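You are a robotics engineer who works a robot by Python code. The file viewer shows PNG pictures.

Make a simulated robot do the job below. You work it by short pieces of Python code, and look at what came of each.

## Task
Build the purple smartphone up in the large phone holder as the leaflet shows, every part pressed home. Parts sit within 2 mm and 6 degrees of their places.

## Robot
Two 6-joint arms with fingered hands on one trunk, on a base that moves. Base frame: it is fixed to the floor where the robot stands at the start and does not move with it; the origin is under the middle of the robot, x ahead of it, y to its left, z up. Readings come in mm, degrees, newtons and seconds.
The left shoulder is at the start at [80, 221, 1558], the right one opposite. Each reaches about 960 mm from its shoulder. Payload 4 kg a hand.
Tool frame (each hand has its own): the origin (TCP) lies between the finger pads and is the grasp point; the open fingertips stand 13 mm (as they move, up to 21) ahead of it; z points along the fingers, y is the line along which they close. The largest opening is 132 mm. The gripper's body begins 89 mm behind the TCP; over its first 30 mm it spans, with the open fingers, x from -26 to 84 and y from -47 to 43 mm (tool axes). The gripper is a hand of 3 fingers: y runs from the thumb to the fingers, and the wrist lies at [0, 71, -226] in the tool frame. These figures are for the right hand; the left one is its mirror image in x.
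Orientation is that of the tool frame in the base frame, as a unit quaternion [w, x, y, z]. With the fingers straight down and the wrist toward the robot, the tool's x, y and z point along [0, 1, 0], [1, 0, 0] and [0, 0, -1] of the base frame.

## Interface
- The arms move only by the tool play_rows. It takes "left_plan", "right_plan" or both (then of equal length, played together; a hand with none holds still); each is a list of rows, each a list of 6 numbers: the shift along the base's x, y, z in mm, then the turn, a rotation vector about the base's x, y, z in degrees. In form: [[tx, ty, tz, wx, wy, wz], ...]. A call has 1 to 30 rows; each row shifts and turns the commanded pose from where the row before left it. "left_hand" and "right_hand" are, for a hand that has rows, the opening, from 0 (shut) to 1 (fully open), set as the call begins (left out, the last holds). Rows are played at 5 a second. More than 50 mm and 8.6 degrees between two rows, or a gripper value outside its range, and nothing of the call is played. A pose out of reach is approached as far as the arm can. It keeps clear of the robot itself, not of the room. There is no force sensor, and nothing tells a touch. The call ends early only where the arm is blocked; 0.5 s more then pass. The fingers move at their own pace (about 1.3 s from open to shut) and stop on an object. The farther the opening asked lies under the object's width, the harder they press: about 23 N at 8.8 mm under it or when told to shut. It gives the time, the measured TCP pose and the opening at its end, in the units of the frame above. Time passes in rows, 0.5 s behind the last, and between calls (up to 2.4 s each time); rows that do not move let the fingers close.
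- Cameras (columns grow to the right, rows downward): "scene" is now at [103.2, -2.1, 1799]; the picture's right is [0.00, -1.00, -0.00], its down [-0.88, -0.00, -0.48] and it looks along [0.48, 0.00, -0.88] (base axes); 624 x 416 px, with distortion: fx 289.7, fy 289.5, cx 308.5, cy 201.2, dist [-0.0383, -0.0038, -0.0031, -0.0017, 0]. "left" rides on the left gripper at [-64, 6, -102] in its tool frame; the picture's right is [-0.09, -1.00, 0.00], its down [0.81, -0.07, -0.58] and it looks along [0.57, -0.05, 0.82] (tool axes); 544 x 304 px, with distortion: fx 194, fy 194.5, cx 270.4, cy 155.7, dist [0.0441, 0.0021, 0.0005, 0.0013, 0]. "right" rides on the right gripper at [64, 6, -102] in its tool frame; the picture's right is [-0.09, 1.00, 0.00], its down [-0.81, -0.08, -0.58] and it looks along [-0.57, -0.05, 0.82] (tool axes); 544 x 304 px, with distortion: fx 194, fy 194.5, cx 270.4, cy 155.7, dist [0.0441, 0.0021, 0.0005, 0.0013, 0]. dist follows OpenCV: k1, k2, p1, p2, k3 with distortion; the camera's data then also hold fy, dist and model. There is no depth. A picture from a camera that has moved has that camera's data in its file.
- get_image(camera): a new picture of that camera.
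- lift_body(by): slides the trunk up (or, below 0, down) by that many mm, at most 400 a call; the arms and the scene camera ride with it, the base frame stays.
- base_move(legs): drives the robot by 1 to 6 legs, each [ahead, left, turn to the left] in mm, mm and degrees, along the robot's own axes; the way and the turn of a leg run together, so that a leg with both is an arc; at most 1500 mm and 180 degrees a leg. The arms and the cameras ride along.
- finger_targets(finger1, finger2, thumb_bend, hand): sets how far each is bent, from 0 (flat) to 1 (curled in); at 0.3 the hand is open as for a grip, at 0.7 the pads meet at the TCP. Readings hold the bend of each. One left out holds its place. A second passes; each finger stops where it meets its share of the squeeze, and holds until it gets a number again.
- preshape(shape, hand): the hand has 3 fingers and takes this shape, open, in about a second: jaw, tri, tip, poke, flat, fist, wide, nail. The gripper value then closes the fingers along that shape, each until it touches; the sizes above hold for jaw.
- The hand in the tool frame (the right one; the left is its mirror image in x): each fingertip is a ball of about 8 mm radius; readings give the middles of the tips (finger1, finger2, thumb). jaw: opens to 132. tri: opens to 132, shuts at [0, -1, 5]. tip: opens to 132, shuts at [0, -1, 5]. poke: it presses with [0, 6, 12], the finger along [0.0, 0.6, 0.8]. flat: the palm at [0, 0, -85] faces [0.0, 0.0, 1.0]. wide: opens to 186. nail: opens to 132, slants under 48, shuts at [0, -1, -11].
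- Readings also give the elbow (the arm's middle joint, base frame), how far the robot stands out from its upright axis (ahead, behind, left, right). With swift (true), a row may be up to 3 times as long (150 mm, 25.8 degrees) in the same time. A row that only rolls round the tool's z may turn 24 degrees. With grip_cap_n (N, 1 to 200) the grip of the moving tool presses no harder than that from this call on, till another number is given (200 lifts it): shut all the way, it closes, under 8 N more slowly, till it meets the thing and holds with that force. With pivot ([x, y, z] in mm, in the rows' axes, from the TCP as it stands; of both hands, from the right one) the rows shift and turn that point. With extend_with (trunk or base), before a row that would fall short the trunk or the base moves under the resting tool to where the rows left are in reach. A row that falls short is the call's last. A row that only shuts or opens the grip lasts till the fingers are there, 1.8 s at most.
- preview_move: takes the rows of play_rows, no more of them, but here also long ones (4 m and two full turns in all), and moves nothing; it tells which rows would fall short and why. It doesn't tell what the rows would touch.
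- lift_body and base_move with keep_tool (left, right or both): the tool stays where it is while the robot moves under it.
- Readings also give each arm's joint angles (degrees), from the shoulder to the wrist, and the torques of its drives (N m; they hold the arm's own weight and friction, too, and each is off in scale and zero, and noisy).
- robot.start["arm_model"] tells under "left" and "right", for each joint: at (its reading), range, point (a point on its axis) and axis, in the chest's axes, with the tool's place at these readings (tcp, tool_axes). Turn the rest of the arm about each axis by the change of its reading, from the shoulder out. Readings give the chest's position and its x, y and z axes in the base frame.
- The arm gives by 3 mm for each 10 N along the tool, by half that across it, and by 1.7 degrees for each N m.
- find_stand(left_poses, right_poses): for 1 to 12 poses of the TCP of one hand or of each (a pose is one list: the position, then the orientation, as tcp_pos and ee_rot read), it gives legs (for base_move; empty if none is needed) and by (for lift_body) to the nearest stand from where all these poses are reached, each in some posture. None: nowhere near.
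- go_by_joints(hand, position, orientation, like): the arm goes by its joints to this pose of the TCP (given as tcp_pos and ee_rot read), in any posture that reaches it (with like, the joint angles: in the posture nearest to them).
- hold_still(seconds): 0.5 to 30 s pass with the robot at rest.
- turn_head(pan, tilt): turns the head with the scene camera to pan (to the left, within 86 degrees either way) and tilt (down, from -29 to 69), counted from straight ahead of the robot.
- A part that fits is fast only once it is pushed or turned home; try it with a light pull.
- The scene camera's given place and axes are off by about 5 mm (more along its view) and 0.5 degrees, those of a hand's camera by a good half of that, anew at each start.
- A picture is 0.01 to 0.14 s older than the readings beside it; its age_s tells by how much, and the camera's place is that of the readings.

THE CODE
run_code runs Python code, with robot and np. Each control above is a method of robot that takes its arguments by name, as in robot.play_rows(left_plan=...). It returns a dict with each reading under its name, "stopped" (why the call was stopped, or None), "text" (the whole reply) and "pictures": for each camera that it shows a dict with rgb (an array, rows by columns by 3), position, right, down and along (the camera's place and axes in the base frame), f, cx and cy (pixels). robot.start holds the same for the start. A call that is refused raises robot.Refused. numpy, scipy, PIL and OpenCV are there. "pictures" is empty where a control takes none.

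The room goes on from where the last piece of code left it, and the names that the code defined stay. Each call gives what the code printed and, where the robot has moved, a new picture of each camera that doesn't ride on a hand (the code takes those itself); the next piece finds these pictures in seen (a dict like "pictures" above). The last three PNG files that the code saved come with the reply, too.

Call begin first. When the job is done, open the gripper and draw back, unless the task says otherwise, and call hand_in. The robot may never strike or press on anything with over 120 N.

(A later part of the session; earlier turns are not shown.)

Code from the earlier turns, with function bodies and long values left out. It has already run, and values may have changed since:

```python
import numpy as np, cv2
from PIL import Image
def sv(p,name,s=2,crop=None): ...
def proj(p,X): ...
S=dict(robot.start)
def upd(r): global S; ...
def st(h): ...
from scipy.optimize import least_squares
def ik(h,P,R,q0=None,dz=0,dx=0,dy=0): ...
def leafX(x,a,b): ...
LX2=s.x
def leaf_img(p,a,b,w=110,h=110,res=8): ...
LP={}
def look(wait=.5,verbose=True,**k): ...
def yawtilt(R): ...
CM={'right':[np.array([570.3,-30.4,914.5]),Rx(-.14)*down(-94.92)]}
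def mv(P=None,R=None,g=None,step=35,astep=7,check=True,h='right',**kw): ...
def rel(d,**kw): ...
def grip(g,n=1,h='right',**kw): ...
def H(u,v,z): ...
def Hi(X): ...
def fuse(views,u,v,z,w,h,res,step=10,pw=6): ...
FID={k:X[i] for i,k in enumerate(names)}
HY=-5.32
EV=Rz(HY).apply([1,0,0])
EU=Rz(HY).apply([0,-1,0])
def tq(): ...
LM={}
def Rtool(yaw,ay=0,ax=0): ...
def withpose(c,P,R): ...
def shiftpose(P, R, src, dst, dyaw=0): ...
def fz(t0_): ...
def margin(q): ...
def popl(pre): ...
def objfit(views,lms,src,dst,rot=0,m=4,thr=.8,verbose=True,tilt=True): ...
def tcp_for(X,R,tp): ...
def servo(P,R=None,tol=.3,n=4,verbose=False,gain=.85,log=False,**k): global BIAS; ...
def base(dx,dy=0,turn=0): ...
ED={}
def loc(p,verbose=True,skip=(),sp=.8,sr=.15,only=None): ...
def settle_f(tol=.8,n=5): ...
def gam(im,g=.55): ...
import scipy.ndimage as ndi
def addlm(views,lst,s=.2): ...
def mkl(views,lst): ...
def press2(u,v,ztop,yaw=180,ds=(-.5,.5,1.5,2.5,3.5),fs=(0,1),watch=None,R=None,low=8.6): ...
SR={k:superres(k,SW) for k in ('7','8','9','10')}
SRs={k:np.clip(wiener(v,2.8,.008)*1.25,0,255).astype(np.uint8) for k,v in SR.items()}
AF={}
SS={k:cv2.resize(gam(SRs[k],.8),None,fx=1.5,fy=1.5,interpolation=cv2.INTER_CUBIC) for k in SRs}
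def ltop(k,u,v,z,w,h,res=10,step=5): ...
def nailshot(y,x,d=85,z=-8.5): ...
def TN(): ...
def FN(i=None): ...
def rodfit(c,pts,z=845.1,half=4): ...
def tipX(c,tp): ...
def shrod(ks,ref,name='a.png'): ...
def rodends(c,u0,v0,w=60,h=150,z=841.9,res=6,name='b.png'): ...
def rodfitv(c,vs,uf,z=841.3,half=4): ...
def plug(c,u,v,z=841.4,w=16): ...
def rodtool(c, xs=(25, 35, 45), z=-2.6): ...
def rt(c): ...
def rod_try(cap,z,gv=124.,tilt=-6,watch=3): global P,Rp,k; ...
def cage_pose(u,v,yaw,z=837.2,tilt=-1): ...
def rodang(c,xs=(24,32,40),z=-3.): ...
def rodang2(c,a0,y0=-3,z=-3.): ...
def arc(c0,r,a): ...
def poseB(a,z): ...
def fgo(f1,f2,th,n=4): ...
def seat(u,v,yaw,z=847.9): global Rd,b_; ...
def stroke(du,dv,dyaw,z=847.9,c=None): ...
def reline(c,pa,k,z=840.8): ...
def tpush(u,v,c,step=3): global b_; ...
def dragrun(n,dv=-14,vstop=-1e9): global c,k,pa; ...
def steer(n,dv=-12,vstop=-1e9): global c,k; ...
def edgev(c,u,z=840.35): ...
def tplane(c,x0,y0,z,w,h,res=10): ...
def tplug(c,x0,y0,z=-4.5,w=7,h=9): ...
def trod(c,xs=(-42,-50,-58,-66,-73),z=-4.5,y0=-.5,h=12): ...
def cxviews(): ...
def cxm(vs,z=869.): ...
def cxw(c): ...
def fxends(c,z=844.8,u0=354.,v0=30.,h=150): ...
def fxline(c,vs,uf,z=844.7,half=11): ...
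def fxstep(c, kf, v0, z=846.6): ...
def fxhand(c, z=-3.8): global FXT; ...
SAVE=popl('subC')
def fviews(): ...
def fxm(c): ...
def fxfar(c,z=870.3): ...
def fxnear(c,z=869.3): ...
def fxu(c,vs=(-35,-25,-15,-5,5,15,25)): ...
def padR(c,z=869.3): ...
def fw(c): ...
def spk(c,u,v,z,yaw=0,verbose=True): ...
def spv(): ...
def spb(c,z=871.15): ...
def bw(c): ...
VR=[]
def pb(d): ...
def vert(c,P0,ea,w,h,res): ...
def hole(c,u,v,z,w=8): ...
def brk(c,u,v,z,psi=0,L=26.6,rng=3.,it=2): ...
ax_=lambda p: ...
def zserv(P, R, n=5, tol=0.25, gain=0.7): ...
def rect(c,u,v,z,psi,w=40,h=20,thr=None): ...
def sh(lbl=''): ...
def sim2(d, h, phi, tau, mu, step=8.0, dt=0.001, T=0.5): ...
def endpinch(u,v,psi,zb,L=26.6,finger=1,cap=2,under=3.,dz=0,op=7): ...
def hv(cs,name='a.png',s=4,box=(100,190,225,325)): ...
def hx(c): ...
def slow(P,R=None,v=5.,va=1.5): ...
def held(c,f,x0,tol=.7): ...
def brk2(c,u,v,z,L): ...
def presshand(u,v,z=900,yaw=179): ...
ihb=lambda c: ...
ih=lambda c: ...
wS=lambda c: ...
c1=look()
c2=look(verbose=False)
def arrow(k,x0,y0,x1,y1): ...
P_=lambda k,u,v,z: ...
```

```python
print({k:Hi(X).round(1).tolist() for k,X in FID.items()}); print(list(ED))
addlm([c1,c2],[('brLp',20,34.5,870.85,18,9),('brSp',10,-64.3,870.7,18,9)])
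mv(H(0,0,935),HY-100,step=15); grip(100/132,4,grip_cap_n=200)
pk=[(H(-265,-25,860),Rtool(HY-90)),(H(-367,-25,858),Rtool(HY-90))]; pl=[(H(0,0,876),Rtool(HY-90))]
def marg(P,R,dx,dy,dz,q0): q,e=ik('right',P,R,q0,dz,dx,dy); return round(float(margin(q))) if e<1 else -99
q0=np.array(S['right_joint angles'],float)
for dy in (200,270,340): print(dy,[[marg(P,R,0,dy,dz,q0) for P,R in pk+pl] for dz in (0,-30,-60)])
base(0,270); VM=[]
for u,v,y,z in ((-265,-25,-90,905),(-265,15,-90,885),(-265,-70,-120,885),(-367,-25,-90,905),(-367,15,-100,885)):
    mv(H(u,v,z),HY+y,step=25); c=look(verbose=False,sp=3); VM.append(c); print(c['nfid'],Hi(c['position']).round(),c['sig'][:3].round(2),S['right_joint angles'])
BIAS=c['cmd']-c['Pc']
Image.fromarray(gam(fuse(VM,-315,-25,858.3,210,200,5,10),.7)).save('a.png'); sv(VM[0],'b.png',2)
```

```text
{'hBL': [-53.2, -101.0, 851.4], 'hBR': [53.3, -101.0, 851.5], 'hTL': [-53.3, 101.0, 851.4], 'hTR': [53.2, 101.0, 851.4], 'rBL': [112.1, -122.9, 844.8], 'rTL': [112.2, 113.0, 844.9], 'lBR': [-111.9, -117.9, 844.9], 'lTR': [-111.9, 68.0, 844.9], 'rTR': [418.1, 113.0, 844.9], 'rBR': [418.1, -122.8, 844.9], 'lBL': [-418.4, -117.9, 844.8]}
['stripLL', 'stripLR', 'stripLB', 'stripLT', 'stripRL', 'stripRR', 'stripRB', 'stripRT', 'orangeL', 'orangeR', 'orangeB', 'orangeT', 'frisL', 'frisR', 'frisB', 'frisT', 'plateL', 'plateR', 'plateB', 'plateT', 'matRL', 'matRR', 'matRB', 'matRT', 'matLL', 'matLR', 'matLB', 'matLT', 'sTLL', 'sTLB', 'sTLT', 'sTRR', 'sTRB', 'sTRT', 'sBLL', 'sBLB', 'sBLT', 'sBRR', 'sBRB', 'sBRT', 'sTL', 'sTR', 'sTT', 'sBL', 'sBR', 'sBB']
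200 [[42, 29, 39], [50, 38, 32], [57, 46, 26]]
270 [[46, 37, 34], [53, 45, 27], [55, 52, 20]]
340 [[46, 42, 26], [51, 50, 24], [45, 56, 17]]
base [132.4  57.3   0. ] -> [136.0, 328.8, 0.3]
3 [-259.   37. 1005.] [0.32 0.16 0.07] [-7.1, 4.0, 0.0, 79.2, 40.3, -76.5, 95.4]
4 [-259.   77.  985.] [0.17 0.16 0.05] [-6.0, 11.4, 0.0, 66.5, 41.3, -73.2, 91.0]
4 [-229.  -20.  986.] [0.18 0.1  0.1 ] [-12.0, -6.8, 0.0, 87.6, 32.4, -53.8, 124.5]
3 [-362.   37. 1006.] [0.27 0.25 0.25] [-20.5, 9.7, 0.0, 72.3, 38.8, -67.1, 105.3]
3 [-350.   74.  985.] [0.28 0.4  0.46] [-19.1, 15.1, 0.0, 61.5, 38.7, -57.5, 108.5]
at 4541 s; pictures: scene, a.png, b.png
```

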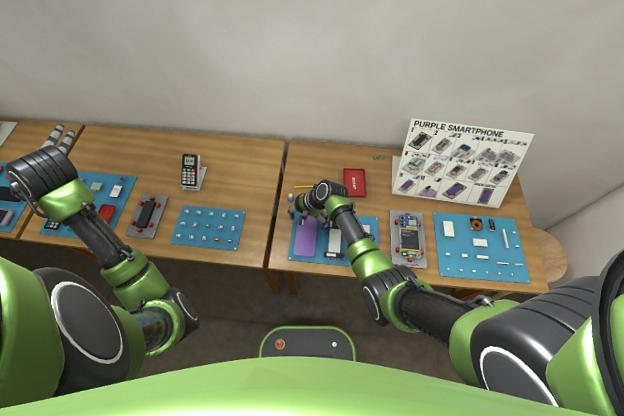

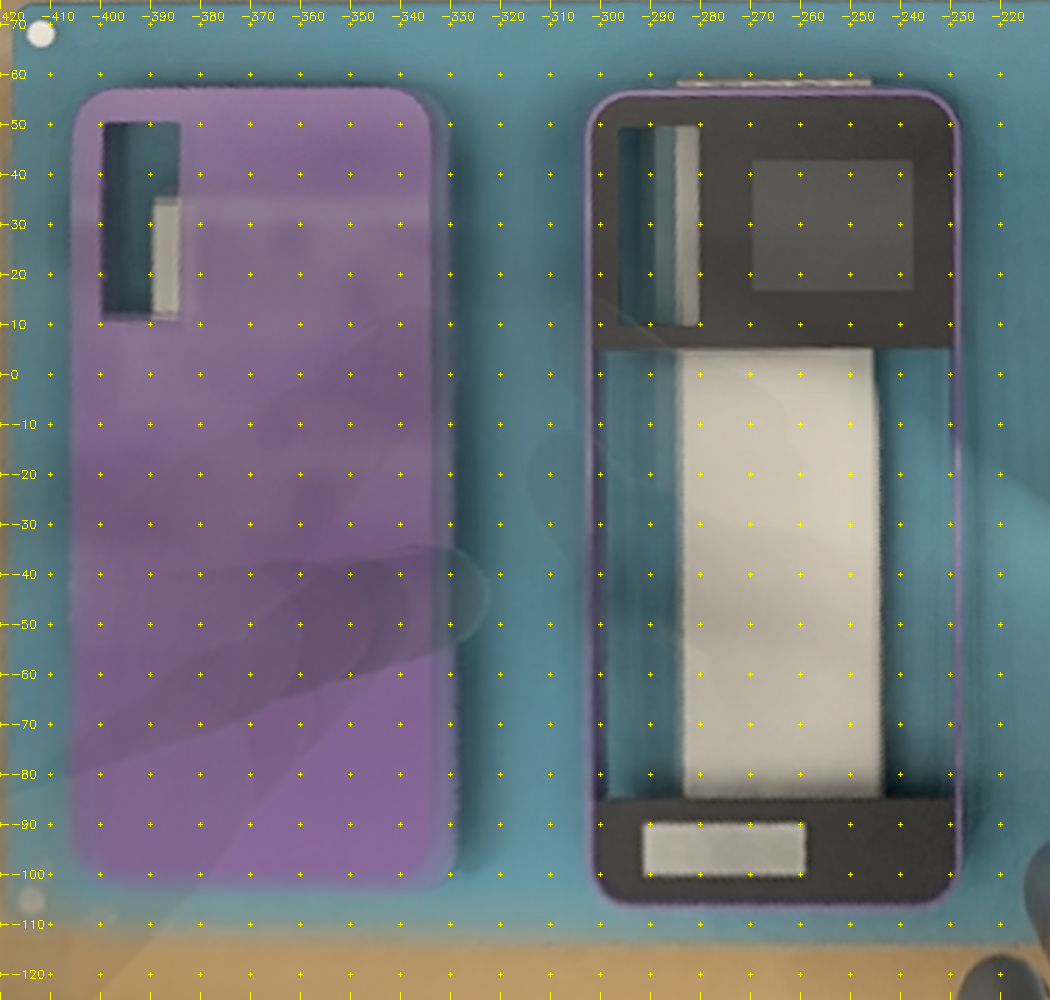

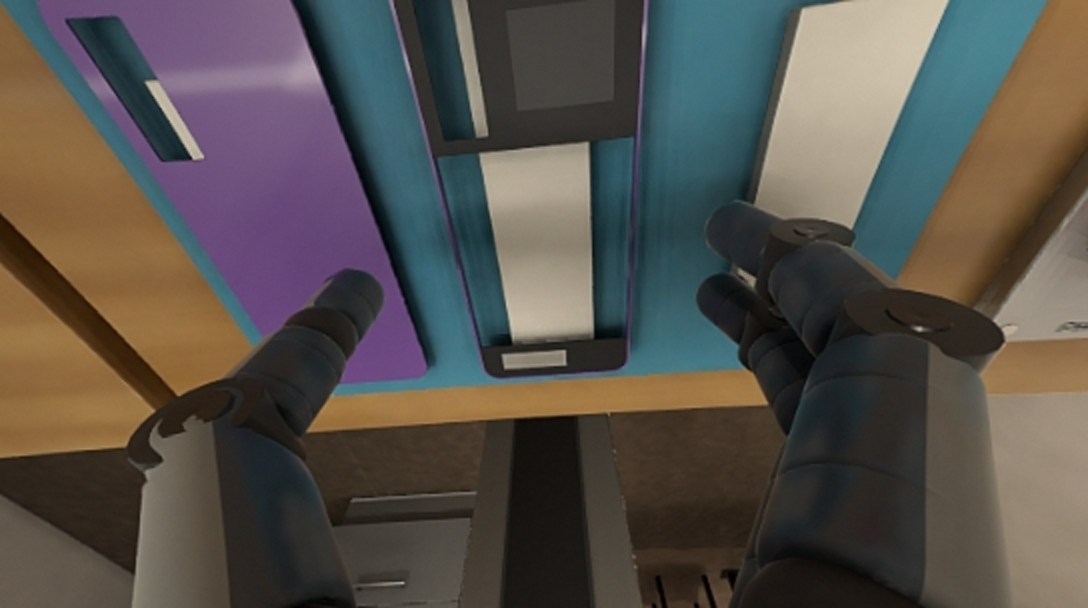

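```python
def prof(c,P0,d,L,z,wid=6,ch=None):
    s=np.arange(-L,L,.05); n=np.array([-d[1],d[0]]); X=np.array([H(*(np.array(P0)+a*np.array(d)+b*n),z) for a in s for b in np.linspace(-wid,wid,9)]); uv=proj(c,X).astype(np.float32)
    if (uv<2).any() or (uv[:,0]>541).any() or (uv[:,1]>301).any(): return s,None
    return s,cv2.remap(c['rgb'].astype(np.float32),uv[:,:1],uv[:,1:],cv2.INTER_CUBIC).reshape(len(s),9,3).mean(1)
def ridge(c,P0,d,z,L=3,wid=5):
    s,g=prof(c,P0,d,L,z,wid)
    if g is None: return np.nan
    p=ndi.gaussian_filter1d(g[:,0]+g[:,2]-2*g[:,1],5); m=np.clip(p-.6*p.max(),0,None); return round(float(np.array(P0)@np.abs(d)+(m*s).sum()/m.sum()),2)
def edge(c,P0,d,z,sg,L=2.5,wid=4):
    s,g=prof(c,P0,d,L,z,wid)
    if g is None: return np.nan
    return round(float(np.array(P0)@np.abs(d)+s[(sg*ndi.gaussian_filter1d(g.mean(1),7,order=1)).argmax()]),2)
for c in VM[:3]:
    print([ (ridge(c,(-302,v),(1,0),858.3),ridge(c,(-228.5,v),(1,0),858.3)) for v in (35,15,-92)],[(ridge(c,(u,56.3),(0,1),858.3),ridge(c,(u,-106),(0,1),858.3)) for u in (-285,-245)])
    print('   grey',edge(c,(-269.6,30),(1,0),858.3,1),edge(c,(-237.5,30),(1,0),858.3,-1),edge(c,(-253,17),(0,1),858.3,1),edge(c,(-253,43),(0,1),858.3,-1),'label',edge(c,(-291.3,-95),(1,0),858.3,1,wid=3),edge(c,(-259,-95),(1,0),858.3,-1,wid=3),edge(c,(-275,-100),(0,1),858.3,1),edge(c,(-275,-90),(0,1),858.3,-1),'win',edge(c,(-265,5),(0,1),858.3,-1),edge(c,(-265,-84.7),(0,1),858.3,1))
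print([loc(c)['nfid'] for c in VM])
```

```text
[(-301.91, nan), (-301.94, -228.51), (-301.64, -228.8)] [(nan, -105.13), (nan, -105.68)]
   grey -269.35 -237.35 16.9 nan label -291.35 -259.3 -100.1 -89.7 win 5.2 -84.15
[(-301.98, -228.57), (-301.96, -228.66), (-301.42, -228.8)] [(56.36, -106.19), (56.43, -105.78)]
   grey -269.35 -237.45 16.75 42.75 label -291.3 -259.2 -100.1 -89.5 win 5.1 -83.35
[(nan, nan), (-301.97, nan), (-301.54, -228.39)] [(nan, -105.99), (nan, -106.16)]
   grey nan nan nan nan label -291.2 -259.05 -100.0 -89.85 win 3.35 -84.6
loc {'mid1': 0.61} {'frisL': (7, -0.01), 'frisR': (8, -0.01), 'matLL': (10, 0.01), 'matLR': (8, 0.01), 'matLB': (11, 0.03)} d [-0.19  0.8  -0.23 -0.    0.    0.02] sig [0.3  0.16 0.07 0.05 0.08 0.07]
loc {'mid1': 0.52} {'frisL': (5, 0.0), 'frisR': (5, 0.03), 'frisB': (4, 0.22), 'frisT': (9, -0.01), 'matLL': (8, 0.01), 'matLR': (5, -0.01), 'matLB': (5, -0.08)} d [-0.29  0.77 -0.27 -0.03  0.05  0.08] sig [0.16 0.16 0.05 0.05 0.06 0.08]
loc {'lBR': 0.33, 'mid1': 0.7} {'frisL': (4, 0.06), 'frisB': (9, 0.04), 'matLL': (8, 0.02), 'matLB': (12, -0.02)} d [-0.15  0.8  -0.   -0.14  0.09  0.11] sig [0.17 0.1  0.1  0.06 0.09 0.06]
loc {'lBL': 0.06} {'frisL': (8, 0.01), 'frisB': (1, 0.03), 'matLL': (13, 0.0), 'matLB': (7, 0.01)} d [ 0.31  1.3  -0.4   0.   -0.05  0.03] sig [0.27 0.24 0.24 0.09 0.12 0.07]
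loc {'lBL': 0.14} {'frisL': (3, 0.02), 'frisB': (1, 0.05), 'matLL': (14, -0.04), 'matLB': (6, -0.06)} d [-0.17  0.44 -0.42 -0.06 -0.17  0.03] sig [0.29 0.36 0.44 0.1  0.19 0.09]
[3, 4, 4, 3, 3]
at 4541 s; pictures: none, as the robot has not moved
```

```python
MC2=H(-265.27,-24.85,858.3)
ML2=mkl(VM[:3],[('g1',-269.35,16.8,858.3,12,12),('g2',-237.4,16.8,858.3,10,12),('l1',-291.3,-95,858.3,12,17),('l2',-259.2,-95,858.3,12,17),('g3',-269.35,42.75,858.3,12,12),('g4',-237.4,42.75,858.3,10,12)])
SAVE.update(popl('mid1'))
for k_,L in ML2.items(): LM['mf'+k_]=dict(L,s=.25)
Rg=Rtool(HY-90); mv(H(-265,-20,895)+BIAS,Rg,step=20); grip(75/132,5,grip_cap_n=200); settle_f(); T75=np.array(S['right_fingertips']); print(T75); grip(87/132,4); settle_f(); print(S['right_fingertips'])
zt=T75[:,2]; ax=np.degrees((zt[2]-zt[:2].mean())/91); Rg=Rtool(HY-90,0,ax); Pg=tcp_for(H(-265.27,-20,854.4),Rg,[0,.3,(zt[2]+zt[:2].mean())/2]); print(ax,Hi(Pg).round(2))
c=servo(Pg+[0,0,28],Rg,n=2,verbose=True); mv(Pg+BIAS+[0,0,10],Rg,step=4); c=servo(Pg+[0,0,10],Rg,n=1); t0_=tq(); mv(Pg+BIAS+[0,0,.5],Rg,step=2,check=False); ca=zserv(Pg,Rg,tol=.35); print(round(fz(t0_),1),S['right_fingertips']); sv(ca,'a.png',2)
```

```text
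[[ 12.3  45.    5.6]
 [-12.1  45.7   5.7]
 [  0.4 -46.4   4.4]]
[[12.3, 50.6, 4.6], [-12.0, 51.5, 4.6], [-0.5, -51.5, 4.3]]
-0.7870299383665154 [-265.64  -20.    859.42]
loc {'mfg1': 0.31, 'mfg2': 0.27, 'mfl1': 0.02, 'mfl2': 0.14} {'frisL': (6, -0.03), 'frisR': (9, -0.01), 'frisT': (6, -0.0), 'matLL': (9, 0.01), 'matLR': (7, 0.01), 'matLB': (11, -0.1)} d [-0.17 -0.26 -0.1  -0.05 -0.1  -0.05] sig [0.13 0.1  0.05 0.03 0.07 0.06]
loc {'mfg1': 0.08, 'mfg2': 0.14, 'mfl1': 0.09, 'mfl2': 0.22} {'frisL': (6, -0.02), 'frisR': (9, 0.01), 'frisT': (6, -0.01), 'matLL': (8, 0.02), 'matLR': (6, 0.01), 'matLB': (11, -0.09)} d [ 0.05  0.34  0.05 -0.01 -0.09  0.17] sig [0.1  0.1  0.05 0.03 0.07 0.05]
loc {'mfg1': 0.08, 'mfg2': 0.13, 'mfl1': 0.16, 'mfl2': 0.14} {'frisL': (7, 0.0), 'frisR': (9, -0.0), 'frisT': (5, -0.02), 'matLL': (8, 0.01), 'matLR': (6, 0.03), 'matLB': (11, -0.1)} d [-0.17  0.08 -0.54 -0.18 -0.15  0.07] sig [0.1  0.09 0.05 0.03 0.07 0.05]
servo [-265.45, -20.07, 887.15] [-90.14, -1.09, 0.02] err [0.08 0.18 0.27] n 7 bias [ 0.2 -0.3  1.1]
servo [-265.74, -19.91, 869.37] [-89.64, -0.62, 0.1] err [-0.09 -0.09  0.05] n 7 bias [ 0.  -0.1  0.9]
zserv [-265.65  -20.13  859.59] [ 0.13 -0.02 -0.17] 7
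0.2 [[12.3, 50.6, 4.6], [-12.0, 51.5, 4.6], [-0.5, -51.5, 4.3]]
at 4555 s; pictures: scene, a.png
```

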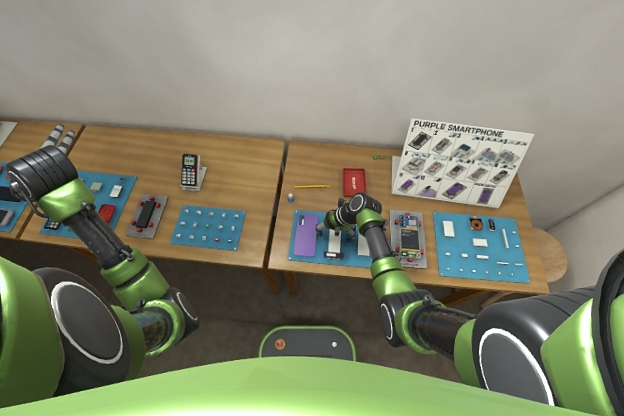

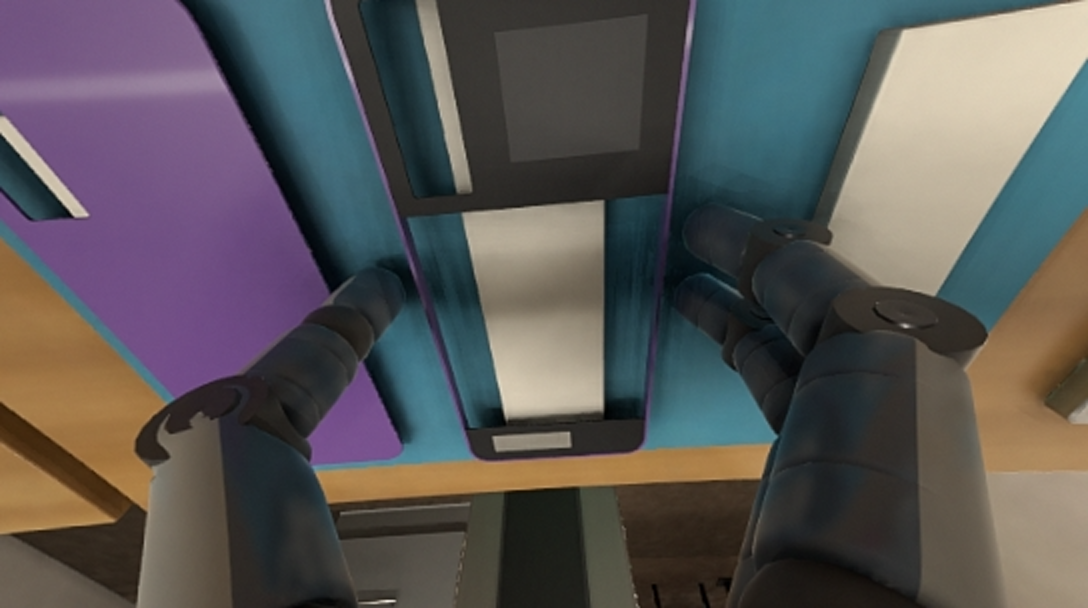

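```python
popl('mf'); grip(0,4,grip_cap_n=6); upd(robot.hold_still(seconds=2.)); cb=look(verbose=False,wait=0); t_=S['time']; print(S['right_fingertips'],S['right_finger_gap'],Hi(cb['Pc']).round(2))
def ihm(c,L=None,C=None,vb=False):
    x=objfit([withpose(c,cb['Pc'],cb['Rcor'])],L or ML2,MC2 if C is None else C,MC2 if C is None else C,0,thr=.6,verbose=vb); return None if x is None else np.r_[Hi(x[:3]),x[3:]@EU,x[3:]@EV,x[5]].round(2)
print(ihm(cb,vb=True)); slow(CM['right'][0]+[0,0,4],v=1); k=look(verbose=False); print(ihm(k),Hi(k['Pc']).round(2)); upd(robot.hold_still(seconds=4)); k=look(verbose=False,wait=0); print(ihm(k),S['right_fingertips']); sv(k,'a.png',2)
```

```text
[[12.5, 44.0, 5.3], [-12.2, 44.0, 4.5], [-0.1, -45.4, 3.7]] 71.5 [-265.31  -20.34  859.03]
objfit n 4 centre [-265.39  -24.84  858.42] rot(u,v,z) [0.3  0.17 0.04] rms 0.17
[-265.39  -24.84  858.42    0.3     0.17    0.04]
[-265.41  -24.85  858.42    0.28    0.11    0.05] [-265.17  -20.57  863.03]
[-265.41  -24.84  858.46    0.3     0.11    0.05] [[12.5, 44.0, 5.3], [-12.3, 42.8, 4.5], [-0.1, -45.4, 3.7]]
at 4565 s; pictures: scene, a.png
```

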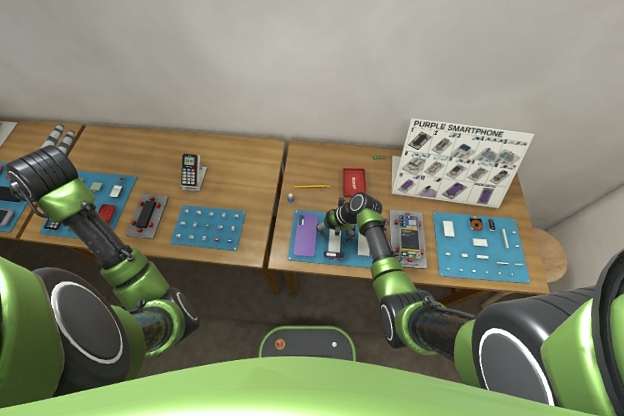

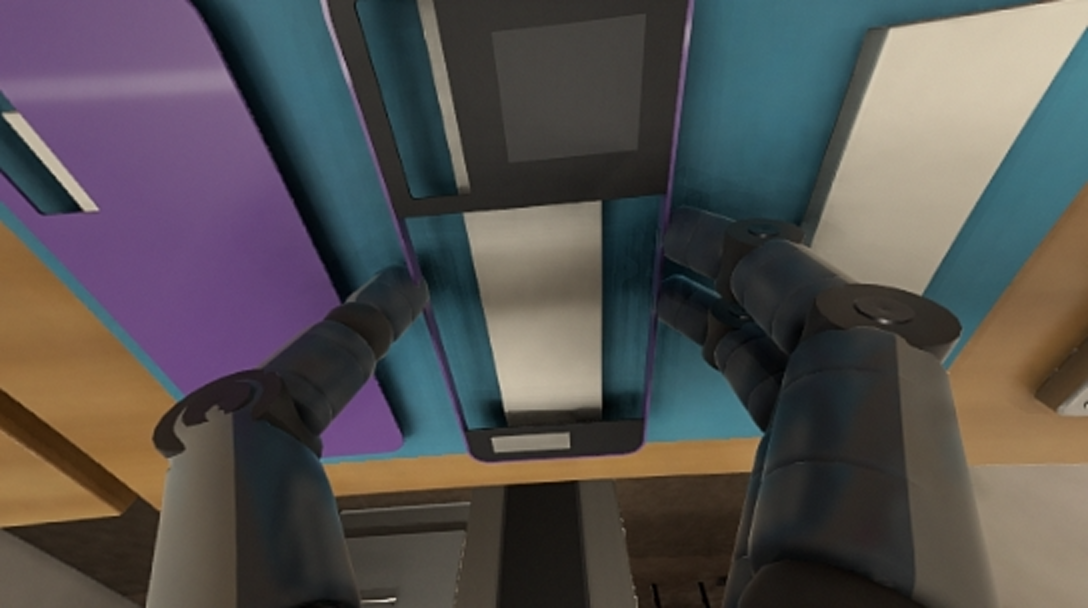

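```python
xm=ihm(k); PT,R2=shiftpose(cb['Pc'],cb['Rcor'],H(*xm[:2],0),H(.15,-.1,0),-xm[5]); PT[2]=cb['Pc'][2]+(874.35-858.3); print(Hi(PT),yawtilt(R2)-[HY,0,0])
for p_ in ('shL','shR','fcam','earp','bdDots2','motor','brLp','brSp','frS','frR'): SAVE.update(popl(p_))
slow(np.r_[CM['right'][0][:2],872],v=3); slow(H(-170,-10,893)+BIAS,R2,v=8); c=look(verbose=False,sp=3,wait=0); print(ihm(c),Hi(c['Pc']).round(1))
slow(np.r_[PT[:2],893]+BIAS,R2,v=8); c=look(sp=3); BIAS=c['cmd']-c['Pc']; print(ihm(c),Hi(c['Pc']).round(1),BIAS); st('right')
slow(PT+BIAS+[0,0,8],R2,v=2.5); k5=servo(PT+[0,0,8],R2,n=2,tol=.25); t0_=tq(); slow(PT+BIAS+[0,0,3],v=1.5); k6=servo(PT+[0,0,3],R2,n=2,tol=.25,verbose=True); print(ihm(k6),round(fz(t0_),1)); sv(k6,'a.png',2)
```

```text
[  0.25875593   4.40444169 875.07821489] [-89.64042848  -0.63187854   0.0197977 ]
[-265.37  -24.88  858.34    0.23    0.18    0.01] [-170.5  -10.   893.9]
loc {'lBR': 0.24, 'lTR': 0.28, 'bta': 0.21, 'btb': 0.2, 'btc': 0.06, 'bte': 0.56} {'frisL': (12, -0.04), 'frisR': (10, -0.01), 'frisT': (9, -0.04), 'plateL': (9, -0.18), 'plateR': (4, -0.04), 'plateB': (10, 0.33), 'matLT': (2, 0.07), 'sTRR': (3, -0.04), 'sBLB': (1, -0.21), 'sBRR': (3, -0.47), 'sBL': (1, -0.37), 'sBB': (3, 0.16)} d [-0.43 -0.17  1.03 -0.14  0.14  0.03] sig [0.1  0.07 0.11 0.05 0.06 0.04]
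[-265.43  -24.85  858.4     0.24   -0.05    0.04] [  0.3   3.9 894.5] [ 0.55486787 -0.12642224 -0.58971602]
right t 4577.6 [624.7 -35.2 894.9] rv [ -0.5  -0.3 -95. ] gap 71.5 J [28.3, 13.5, 0.0, 65.4, 36.0, -95.4, 65.2] chestz 1580.3
servo [0.63, 4.81, 882.92] [-89.65, -0.65, 0.08] err [-0.37  0.41  0.16] n 14 bias [-0.3  0.   0.1]
loc {'lBR': 0.17, 'lTR': 0.28, 'bta': 0.21, 'btb': 0.16, 'btc': 0.09, 'btd': 0.28, 'bte': 0.35, 'btf': 0.23} {'frisL': (9, -0.06), 'frisR': (9, -0.02), 'frisT': (5, -0.03), 'plateL': (10, -0.0), 'plateR': (5, 0.09), 'matLB': (1, 0.28), 'matLT': (1, 0.04), 'sTLL': (3, -0.05), 'sTLB': (2, -0.12), 'sTRR': (3, -0.11), 'sTRB': (2, 0.09), 'sBLL': (3, -0.12), 'sBLB': (2, -0.23), 'sBRR': (3, -0.01), 'sBRB': (2, -0.04)} d [ 0.05  0.46  0.46 -0.07  0.03  0.01] sig [0.05 0.04 0.06 0.03 0.05 0.02]
loc {'hBR': 0.2, 'lBR': 0.23, 'lTR': 0.37, 'bta': 0.22, 'btb': 0.15, 'btc': 0.14, 'bte': 0.31, 'btf': 0.14} {'frisL': (8, -0.09), 'frisR': (9, -0.06), 'frisT': (4, -0.04), 'plateL': (10, -0.01), 'plateR': (7, 0.1), 'plateB': (1, 0.34), 'matLB': (1, 0.09), 'matLT': (1, 0.06), 'sTLL': (3, -0.08), 'sTLB': (2, -0.09), 'sTRR': (3, -0.08), 'sTRB': (2, 0.06), 'sBLL': (3, -0.12), 'sBLB': (2, -0.3), 'sBRR': (3, -0.01), 'sBRB': (2, -0.12)} d [-0.04 -0.02  0.04 -0.08  0.06  0.01] sig [0.04 0.04 0.07 0.03 0.05 0.02]
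loc {'hBL': 0.32, 'lBR': 0.32, 'lTR': 0.34, 'bta': 0.15, 'btb': 0.1, 'btc': 0.09, 'bte': 0.17, 'btf': 0.03} {'frisL': (8, -0.07), 'frisR': (9, -0.07), 'frisT': (4, -0.1), 'plateL': (10, -0.06), 'plateR': (6, 0.09), 'plateB': (1, 0.06), 'matLB': (1, -0.08), 'matLT': (1, 0.09), 'sTLL': (3, -0.1), 'sTLB': (2, -0.14), 'sTRR': (3, -0.24), 'sTRB': (2, 0.06), 'sBLL': (3, -0.15), 'sBLB': (2, -0.02), 'sBRR': (3, -0.06), 'sBRB': (2, 0.05)} d [-0.36  0.01 -0.36 -0.13  0.1   0.01] sig [0.04 0.04 0.07 0.03 0.05 0.02]
servo [0.42, 3.94, 877.8] [-89.66, -0.66, 0.08] err [0.48 0.12 0.28] n 16 bias [-0.4 -0.2 -0.1]
[-265.42  -24.85  858.35    0.19   -0.06    0.03] -0.7
at 4586 s; pictures: scene, a.png
```

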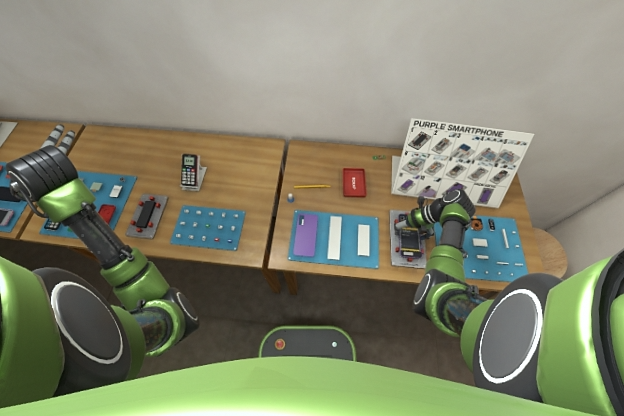

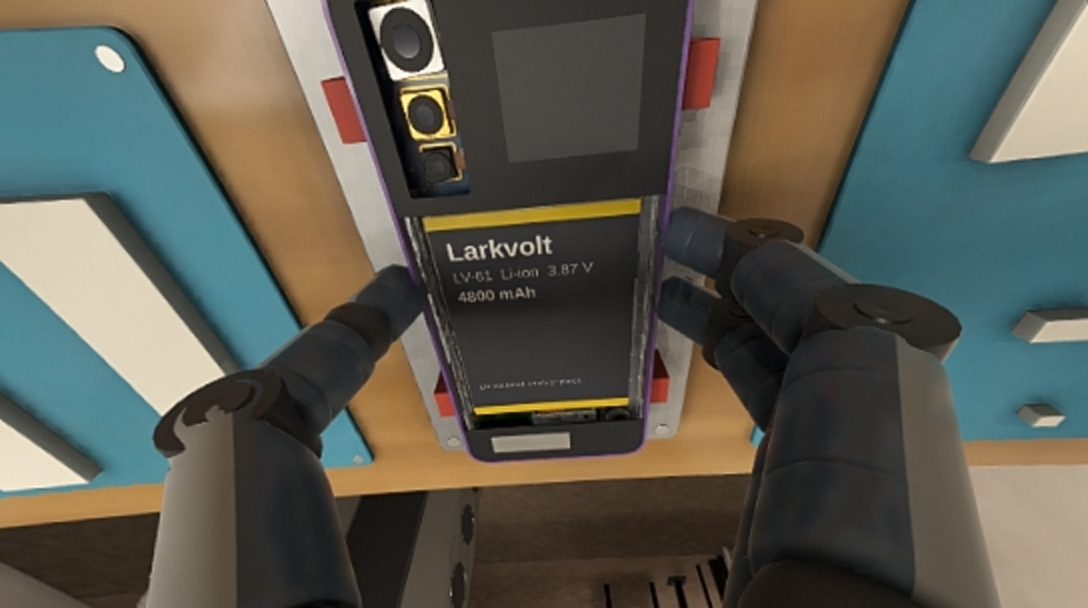

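```python
def wm(c,L=None,C=None,z=874.3):
    x=objfit([c],L or ML2,MC2 if C is None else C,H(.15,-.1,z),0,thr=.6,verbose=False); return None if x is None else np.r_[Hi(x[:3]),x[3:]@EU,x[3:]@EV,x[5]].round(2)
k6=zserv(PT+[0,0,1.8],R2,tol=.25,n=6); t0_=tq(); print(wm(k6,z=876)); xi=ihm(k6)
for i in range(6):
    e=PT-k6['Pc']; rel([np.clip(e[0]*.5,-.3,.3),np.clip(e[1]*.5,-.3,.3),-.7],step=1,check=False); k6=look(verbose=False,wait=0); F=fz(t0_); a=ihm(k6); print(Hi(k6['Pc']).round(2),round(F,1),wm(k6,z=k6['Pc'][2]-.7),(a-xi).round(2))
    if F>3.5 or abs(a[2]-xi[2])>.35 or np.abs(a[3:5]-xi[3:5]).max()>.5: break
```

```text
zserv [  0.14   3.75 877.39] [ 0.64 -0.18 -0.51] 16
[  0.02  -0.77 876.74   0.14  -0.01  -0.02]
[  0.33   3.99 876.3 ] 1.0 [  0.21  -0.5  875.68   0.15  -0.06  -0.01] [ 0.01  0.04  0.03 -0.01 -0.07  0.  ]
[  0.21   4.53 875.46] 1.2 [  0.1    0.01 874.81   0.16  -0.    -0.01] [ 0.01  0.01  0.   -0.01 -0.03  0.  ]
[  0.08   4.93 875.25] -0.4 [ -0.05   0.46 874.63   0.09  -0.08   0.02] [ 0.    0.05  0.04 -0.01 -0.09  0.01]
[  0.07   4.37 874.89] 2.8 [ -0.06  -0.07 874.25   0.18  -0.1   -0.02] [ 0.    0.09  0.01  0.03 -0.11 -0.02]
[  0.86   4.33 874.04] 2.1 [  0.59  -0.11 873.37   0.43   0.07  -0.02] [-0.14  0.09 -0.02  0.27  0.05 -0.02]
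[  0.69   4.33 873.51] 1.6 [  0.42  -0.07 872.99   0.26  -0.14  -0.04] [-0.14  0.12  0.13  0.01 -0.17 -0.03]
at 4593 s; pictures: scene
```

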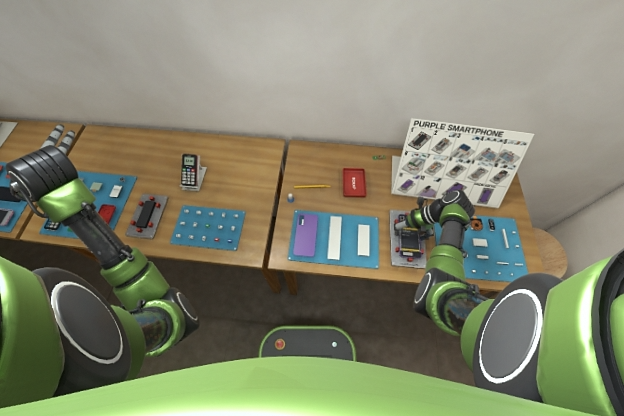

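```python
for i in range(3):
    e=PT-k6['Pc']; rel([np.clip(e[0]*.3,-.2,.2),np.clip(e[1]*.3,-.2,.2),-.6],step=1,check=False); k6=look(verbose=False,wait=0); F=fz(t0_); a=ihm(k6); print(Hi(k6['Pc']).round(2),round(F,1),wm(k6,z=k6['Pc'][2]-.5),(a-xi).round(2),S['right_fingertips'])
    if F>4.5 or abs(a[2]-xi[2])>.45 or np.abs(a[3:5]-xi[3:5]).max()>.6: break
sv(k6,'a.png',2)
```

```text
[  0.67   4.35 873.37] 2.3 [  0.42  -0.09 872.98   0.27  -0.04  -0.02] [-0.12  0.08  0.26  0.01 -0.05 -0.02] [[12.2, 43.1, 4.4], [-12.3, 42.8, 4.5], [-0.1, -45.4, 3.7]]
[  0.65   4.39 873.19] 3.0 [  0.41  -0.05 873.04   0.26   0.12  -0.04] [-0.11  0.08  0.51  0.06  0.14 -0.04] [[12.2, 43.1, 4.4], [-12.3, 42.8, 4.5], [-0.1, -45.4, 3.7]]
at 4593 s; pictures: scene, a.png
```

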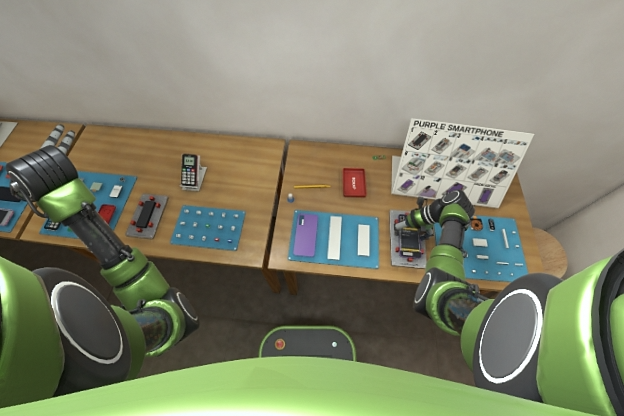

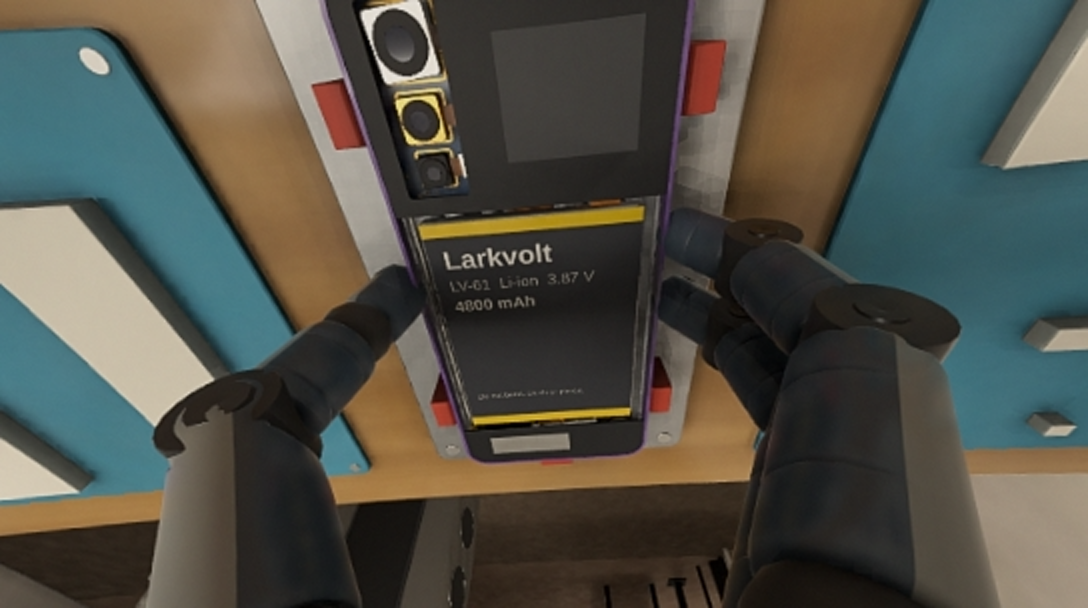

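```python
rel([0,0,.5],step=1,check=False); grip(86/132,6,grip_cap_n=6); k7=look(verbose=False); print(wm(k7,z=873)); rel([0,0,24],step=5,check=False); k8=look(verbose=False); print(wm(k8,z=873))
c=presshand(-20,20,yaw=-100); print(wm(c,z=873)); st('right')
o=press2(3,40,873.0,yaw=-100,fs=(0,),ds=(0,1,1.8,2.6,3.4),watch=lambda c:wm(c,z=873)); c=look(verbose=False); print(wm(c,z=873)); sv(o[-1],'a.png',2)
```

```text
[  0.2    0.39 873.07   0.29   0.13  -0.02]
[  0.12   0.25 872.83  -0.03  -0.24  -0.1 ]
fingers [0.52, 0.01, 0.22] [[11.8, 38.2, 6.4], [-11.1, 102.7, -13.1], [-0.2, -86.4, -0.9]]
[  0.19   0.41 873.     0.13   0.24  -0.04]
right t 4605.0 [641.4 -17.  900.7] rv [  -0.3    0.1 -105.3] gap 109.3 J [25.7, 12.7, 0.0, 67.4, 39.2, -88.9, 76.0] chestz 1580.3
servo [-36.75, 34.95, 895.6] [-99.88, -0.18, -0.22] err [-0.14 -0.04  0.4 ] n 16 bias [-0.1 -0.2  0.1]
servo [-36.42, 34.8, 889.79] [-100.34, -0.15, -0.02] err [0.04 0.28 0.21] n 13 bias [0.1 0.2 0.1]
 d 0.0 [-0.37 -0.15  0.45] 15 F 0.7 [[11.8, 38.2, 6.4]] [  0.44   0.02 872.    -0.4    0.59  -0.27]
 d 1.0 [-1.02 -0.23 -0.27] 16 F 0.6 [[11.8, 38.2, 6.4]] [  0.45   0.02 872.    -0.46   0.55  -0.28]
 d 1.8 [-0.15 -0.03 -1.27] 15 F 1.3 [[11.8, 38.2, 6.4]] [  0.47   0.01 871.97  -0.43   0.8   -0.24]
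 d 2.6 [-0.38  0.   -1.97] 14 F 1.8 [[12.0, 38.7, 5.2]] [  0.48   0.12 872.05  -0.48   0.77  -0.22]
 d 3.4 [-0.1   0.01 -0.98] 15 F 5.4 [[11.5, 36.5, 5.6]] [  0.46   0.09 872.09  -0.49   0.8   -0.2 ]
[  0.38   0.16 872.26  -0.45   0.03  -0.16]
at 4616 s; pictures: scene, a.png
```

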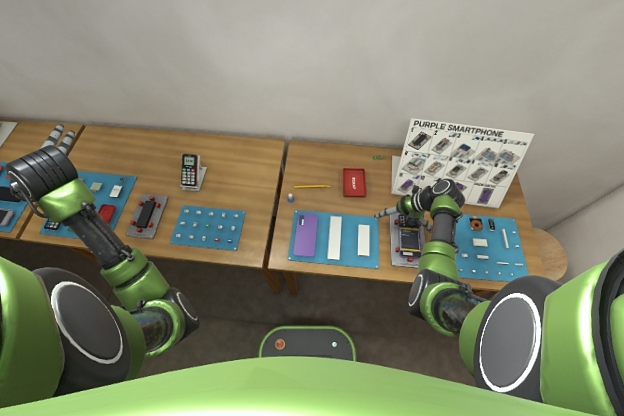

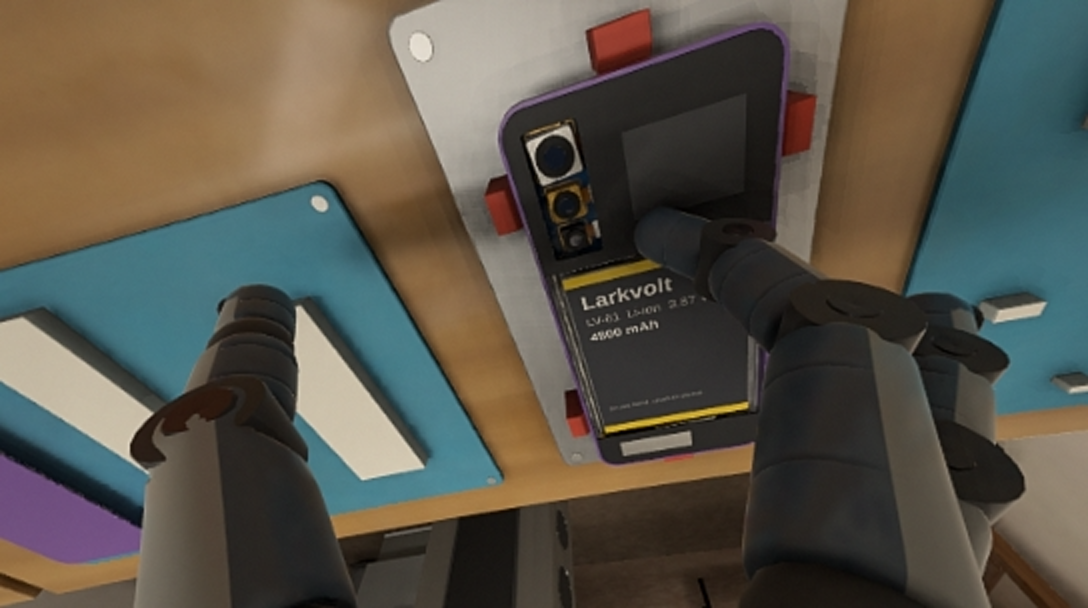

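```python
rel([0,0,12],step=6); upd(robot.preshape(shape='jaw',hand='right')); grip(87/132,5,grip_cap_n=200); Pq=PT.copy(); Pq[2]=874.4
mv(Pq+BIAS+[0,0,22],R2,step=12); c=servo(Pq+[0,0,22],R2,n=1); print(wm(c,z=873)); mv(Pq+BIAS+[0,0,5],R2,step=4); servo(Pq+[0,0,5],R2,n=1); mv(Pq+BIAS,R2,step=2,check=False); rel([0,0,.4],check=False); c=look(verbose=False); print(Hi(c['Pc']).round(2),wm(c,z=873))
grip(0,4,grip_cap_n=2); upd(robot.hold_still(seconds=2)); c=look(verbose=False,wait=0); t0_=tq(); print(Hi(c['Pc']).round(2),wm(c,z=873),S['right_finger_gap'])
for i in range(3):
    rel([0,0,.5],step=1,check=False); c=look(verbose=False,wait=0); w_=wm(c,z=873); print(Hi(c['Pc']).round(2),w_,round(fz(t0_),1))
    if c['Pc'][2]>875.5: break
grip(86/132,6,grip_cap_n=2); c=look(verbose=False); print(wm(c,z=873)); rel([0,0,22],step=5,check=False)
```

```text
servo [0.68, 4.69, 896.1] [-89.77, -0.6, -0.13] err [-0.24  0.44  0.3 ] n 18 bias [-0.3 -0.6  0.3]
[  0.13   0.27 873.07   0.18  -0.09  -0.08]
servo [0.4, 4.5, 879.41] [-89.41, -0.62, 0.24] err [-0.08  0.15 -0.01] n 19 bias [-0.6 -0.2  0. ]
[  0.14   4.23 874.14] [  0.21   0.33 873.02   0.27   0.11  -0.03]
[  0.65   4.14 874.67] [  0.19   0.36 873.17   0.2    0.05  -0.06] 73.8
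[  0.65   4.15 874.67] [  0.19   0.36 873.18   0.23   0.1   -0.07] -0.1
[  0.71   4.58 875.25] [  0.19   0.37 873.1    0.3    0.39  -0.03] -2.7
[  0.75   4.78 875.57] [  0.19   0.36 873.09   0.25   0.33  -0.03] -2.3
[  0.17   0.33 873.07   0.28   0.25  -0.07]
at 4638 s; pictures: scene
```

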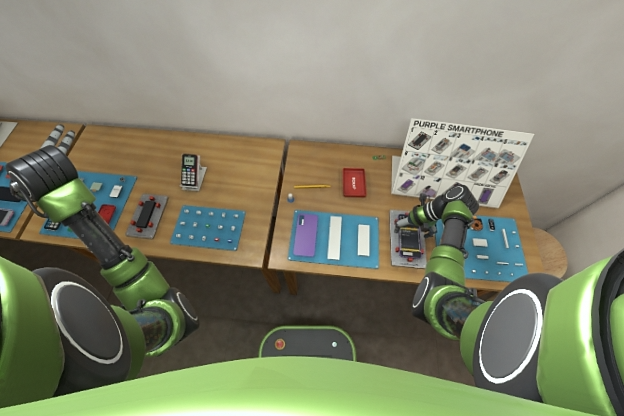

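```python
def lprof(k,A,P0,d,L=3,wid=4,src=None):
    s=np.arange(-L,L,.05); n=np.array([-d[1],d[0]]); q=np.array([np.r_[np.array(P0)+a*np.array(d)+b*n,1] for a in s for b in np.linspace(-wid,wid,17)])@A
    return s,cv2.remap((SS if src is None else src)[k].astype(np.float32),q[:,:1].astype(np.float32),q[:,1:].astype(np.float32),cv2.INTER_CUBIC).reshape(len(s),17,3).mean((1,2))
A=np.array([AF['10'][0],AF['10'][1],[731.5,510.]])
# model lines on the mid frame's top, relative to its centre
gL,gR,gB,gT=-269.35+265.27,-237.4+265.27,16.8+24.85,42.75+24.85; lL,lR,lB,lT=-291.3+265.27,-259.2+265.27,-100.05+24.85,-89.7+24.85
F_=[((gL,59),(1,0),'r',6),((gR,55),(1,0),'r',9),((12,gT),(0,1),'r',12),((21,gB),(0,1),'r',4),((lL,-70),(1,0),'+',3),((lR,-70),(1,0),'-',3),((-10,lB),(0,1),'+',12),((-10,lT),(0,1),'-',12)]
for it in range(3):
    ob=[]
    for P0,d,ty,w in F_:
        s,g=lprof('10',A,P0,d,wid=w)
        if ty=='r': g=ndi.gaussian_filter1d(g,8); o=s[g.argmax()]
        else: g=ndi.gaussian_filter1d(g,8,order=1); o=s[(g if ty=='+' else -g).argmax()]
        ob.append(o)
    print(np.round(ob,2))
    gc=np.array([(ob[0]+ob[1])/2,(ob[2]+ob[3])/2]); lc=np.array([(ob[4]+ob[5])/2,(ob[6]+ob[7])/2])
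    # shift and the v column from the two patches
    v1,v2=(gB+gT)/2,(lB+lT)/2; dv=(gc-lc)/(v1-v2); d0=gc-dv*v1; A=np.array([A[0],A[1]+dv@A[:2],A[2]+d0@A[:2]])
print(A.round(3))
# the ring: fit its outer edge and its hole with the same mapping
def ringfit(A,c0,r,sg,angs):
    c0=np.array(c0,float)
    for it in range(4):
        o=[]
        for a in angs:
            d=ax_(a); s,g=lprof('10',A,c0+d*r,d,L=2.5,wid=1); o.append(s[(sg*ndi.gaussian_filter1d(g,10,order=1)).argmax()])
        M=np.c_[np.cos(np.radians(angs)),np.sin(np.radians(angs)),np.ones(len(angs))]; x=least_squares(lambda x:M@x-o,np.zeros(3),loss='cauchy',f_scale=.4).x; c0=c0+x[:2]; r+=x[2]
    return c0,r,(np.r_[c0,1]@A)
print(ringfit(A,(-13.5,17),6.8,1,np.arange(10,261,10))); print(ringfit(A,(-13.5,17),21.3,-1,np.arange(-10,171,8)))
for dh in (34.4,35.6,37.4):
  for sh_ in (0,.09):
    px=ringfit(A,(-13.5,17),6.8,1,np.arange(10,261,10))[2]-np.array([sh_,-3.75])*dh; print(dh,sh_,np.linalg.solve(A[:2].T,px-A[2]).round(2))
```

```text
[ 0.35  0.15 -0.7  -0.5  -0.4  -0.45  0.5   0.25]
[ 0.1 -0.1 -0.  -0.  -0.  -0.   0.1 -0.1]
[ 0.1 -0.1 -0.  -0.  -0.  -0.   0.1 -0.1]
[[  4.968   1.733]
 [  2.348  -3.654]
 [730.868 510.558]]
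(array([-14.97932233,  17.72447183]), np.float64(7.034039192820716), array([698.07440707, 419.83120712]))
(array([-13.67475185,  18.77058344]), np.float64(20.73717178007265), array([707.01138693, 418.27038191]))
34.4 0 [ -1.35 -11.11]
34.4 0.09 [ -1.86 -11.36]
35.6 0 [ -0.87 -12.12]
35.6 0.09 [ -1.4  -12.37]
37.4 0 [ -0.16 -13.63]
37.4 0.09 [ -0.71 -13.89]
at 4638 s; pictures: none, as the robot has not moved
```

```python
Image.fromarray(np.hstack([ltop('8',0,-25,871.85+35,84,130,7,10),ltop('9',5,-15,870.8+35,60,130,7,10)])).save('a.png')
A8=np.array([AF['8'][0],AF['8'][1],AF['8'][3]+(871.85+35-868)*AF['8'][2]]); A9=np.array([AF['9'][0],AF['9'][1],AF['9'][3]+(870.8+35-868)*AF['9'][2]])
def ledge(k,A,P0,d,sg,wid=8,L=3.5):
    s,g=lprof(k,A,P0,d,L=L,wid=wid); return round(float(s[(sg*ndi.gaussian_filter1d(g,8,order=1)).argmax()]),2)
def lridge(k,A,P0,d,sg,wid=8,L=4):
    s,g=lprof(k,A,P0,d,L=L,wid=wid); g=sg*ndi.gaussian_filter1d(g,12); m=np.clip(g-(g.max()+g.min())/2,0,None); return round(float((m*s).sum()/m.sum()),2)
print('battery stripes',lridge('8',A8,(0,-55.1),(0,1),1,20),lridge('8',A8,(-5,25.2),(0,1),1,18),'left',ledge('8',A8,(-31.0,-30),(1,0),-1,15),'right',ledge('8',A8,(31.6,-30),(1,0),1,15))
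print('speaker',lridge('8',A8+[[0,0],[0,0],[0,2.7]],(-22.3,-71.5),(0,1),1,3,L=6))
print('brackets',lridge('9',A9,(1,-64.3),(0,1),-1,5,L=7),lridge('9',A9,(6,34.45),(0,1),-1,8,L=7))
print({k:(np.hypot(*AF[k][0]).round(3),np.hypot(*AF[k][1]).round(3),AF[k][2].round(3)) for k in AF})
```

```text
battery stripes 0.99 0.55 left -0.0 right 2.55
speaker 0.34
brackets -1.38 -1.19
{'7': (np.float64(5.445), np.float64(4.521), array([ 0.023, -3.837])), '9': (np.float64(5.506), np.float64(4.573), array([-0.025, -3.874])), '10': (np.float64(5.261), np.float64(4.371), array([-0.036, -3.75 ])), '8': (np.float64(5.479), np.float64(4.546), array([-0.004, -3.865]))}
at 4638 s; pictures: a.png
```

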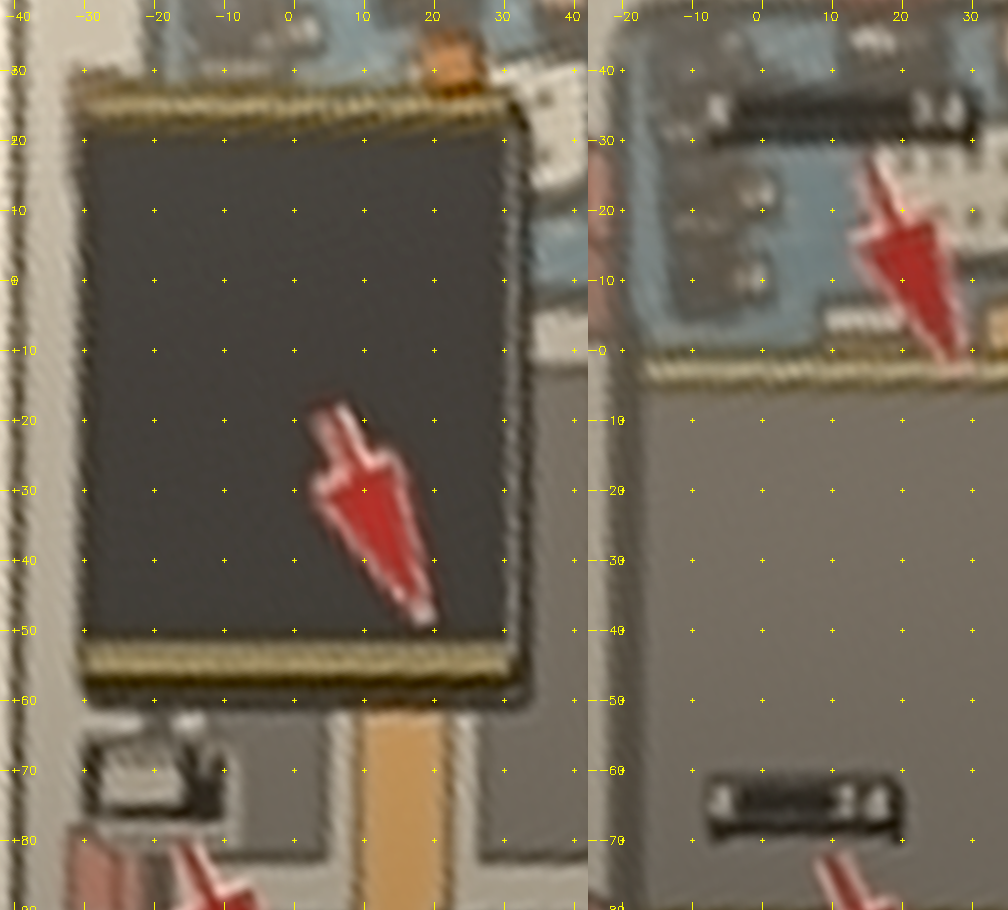

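```python
for a in (0,.3,.6,1):
    print(a,[Hi(leafX(LX2,a,b)[0]).round(0).tolist() for b in (0,.15,.3,.5,1)])
```

```text
0 [[-48.0, 180.0, 846.0], [-47.0, 202.0, 885.0], [-46.0, 224.0, 924.0], [-45.0, 253.0, 975.0], [-41.0, 326.0, 1104.0]]
0.3 [[76.0, 174.0, 846.0], [77.0, 196.0, 885.0], [78.0, 218.0, 924.0], [79.0, 247.0, 975.0], [83.0, 320.0, 1104.0]]
0.6 [[200.0, 168.0, 846.0], [201.0, 190.0, 885.0], [202.0, 212.0, 924.0], [203.0, 241.0, 975.0], [207.0, 314.0, 1104.0]]
1 [[365.0, 160.0, 846.0], [366.0, 182.0, 885.0], [367.0, 204.0, 924.0], [369.0, 233.0, 975.0], [372.0, 307.0, 1104.0]]
at 4638 s; pictures: none, as the robot has not moved
```

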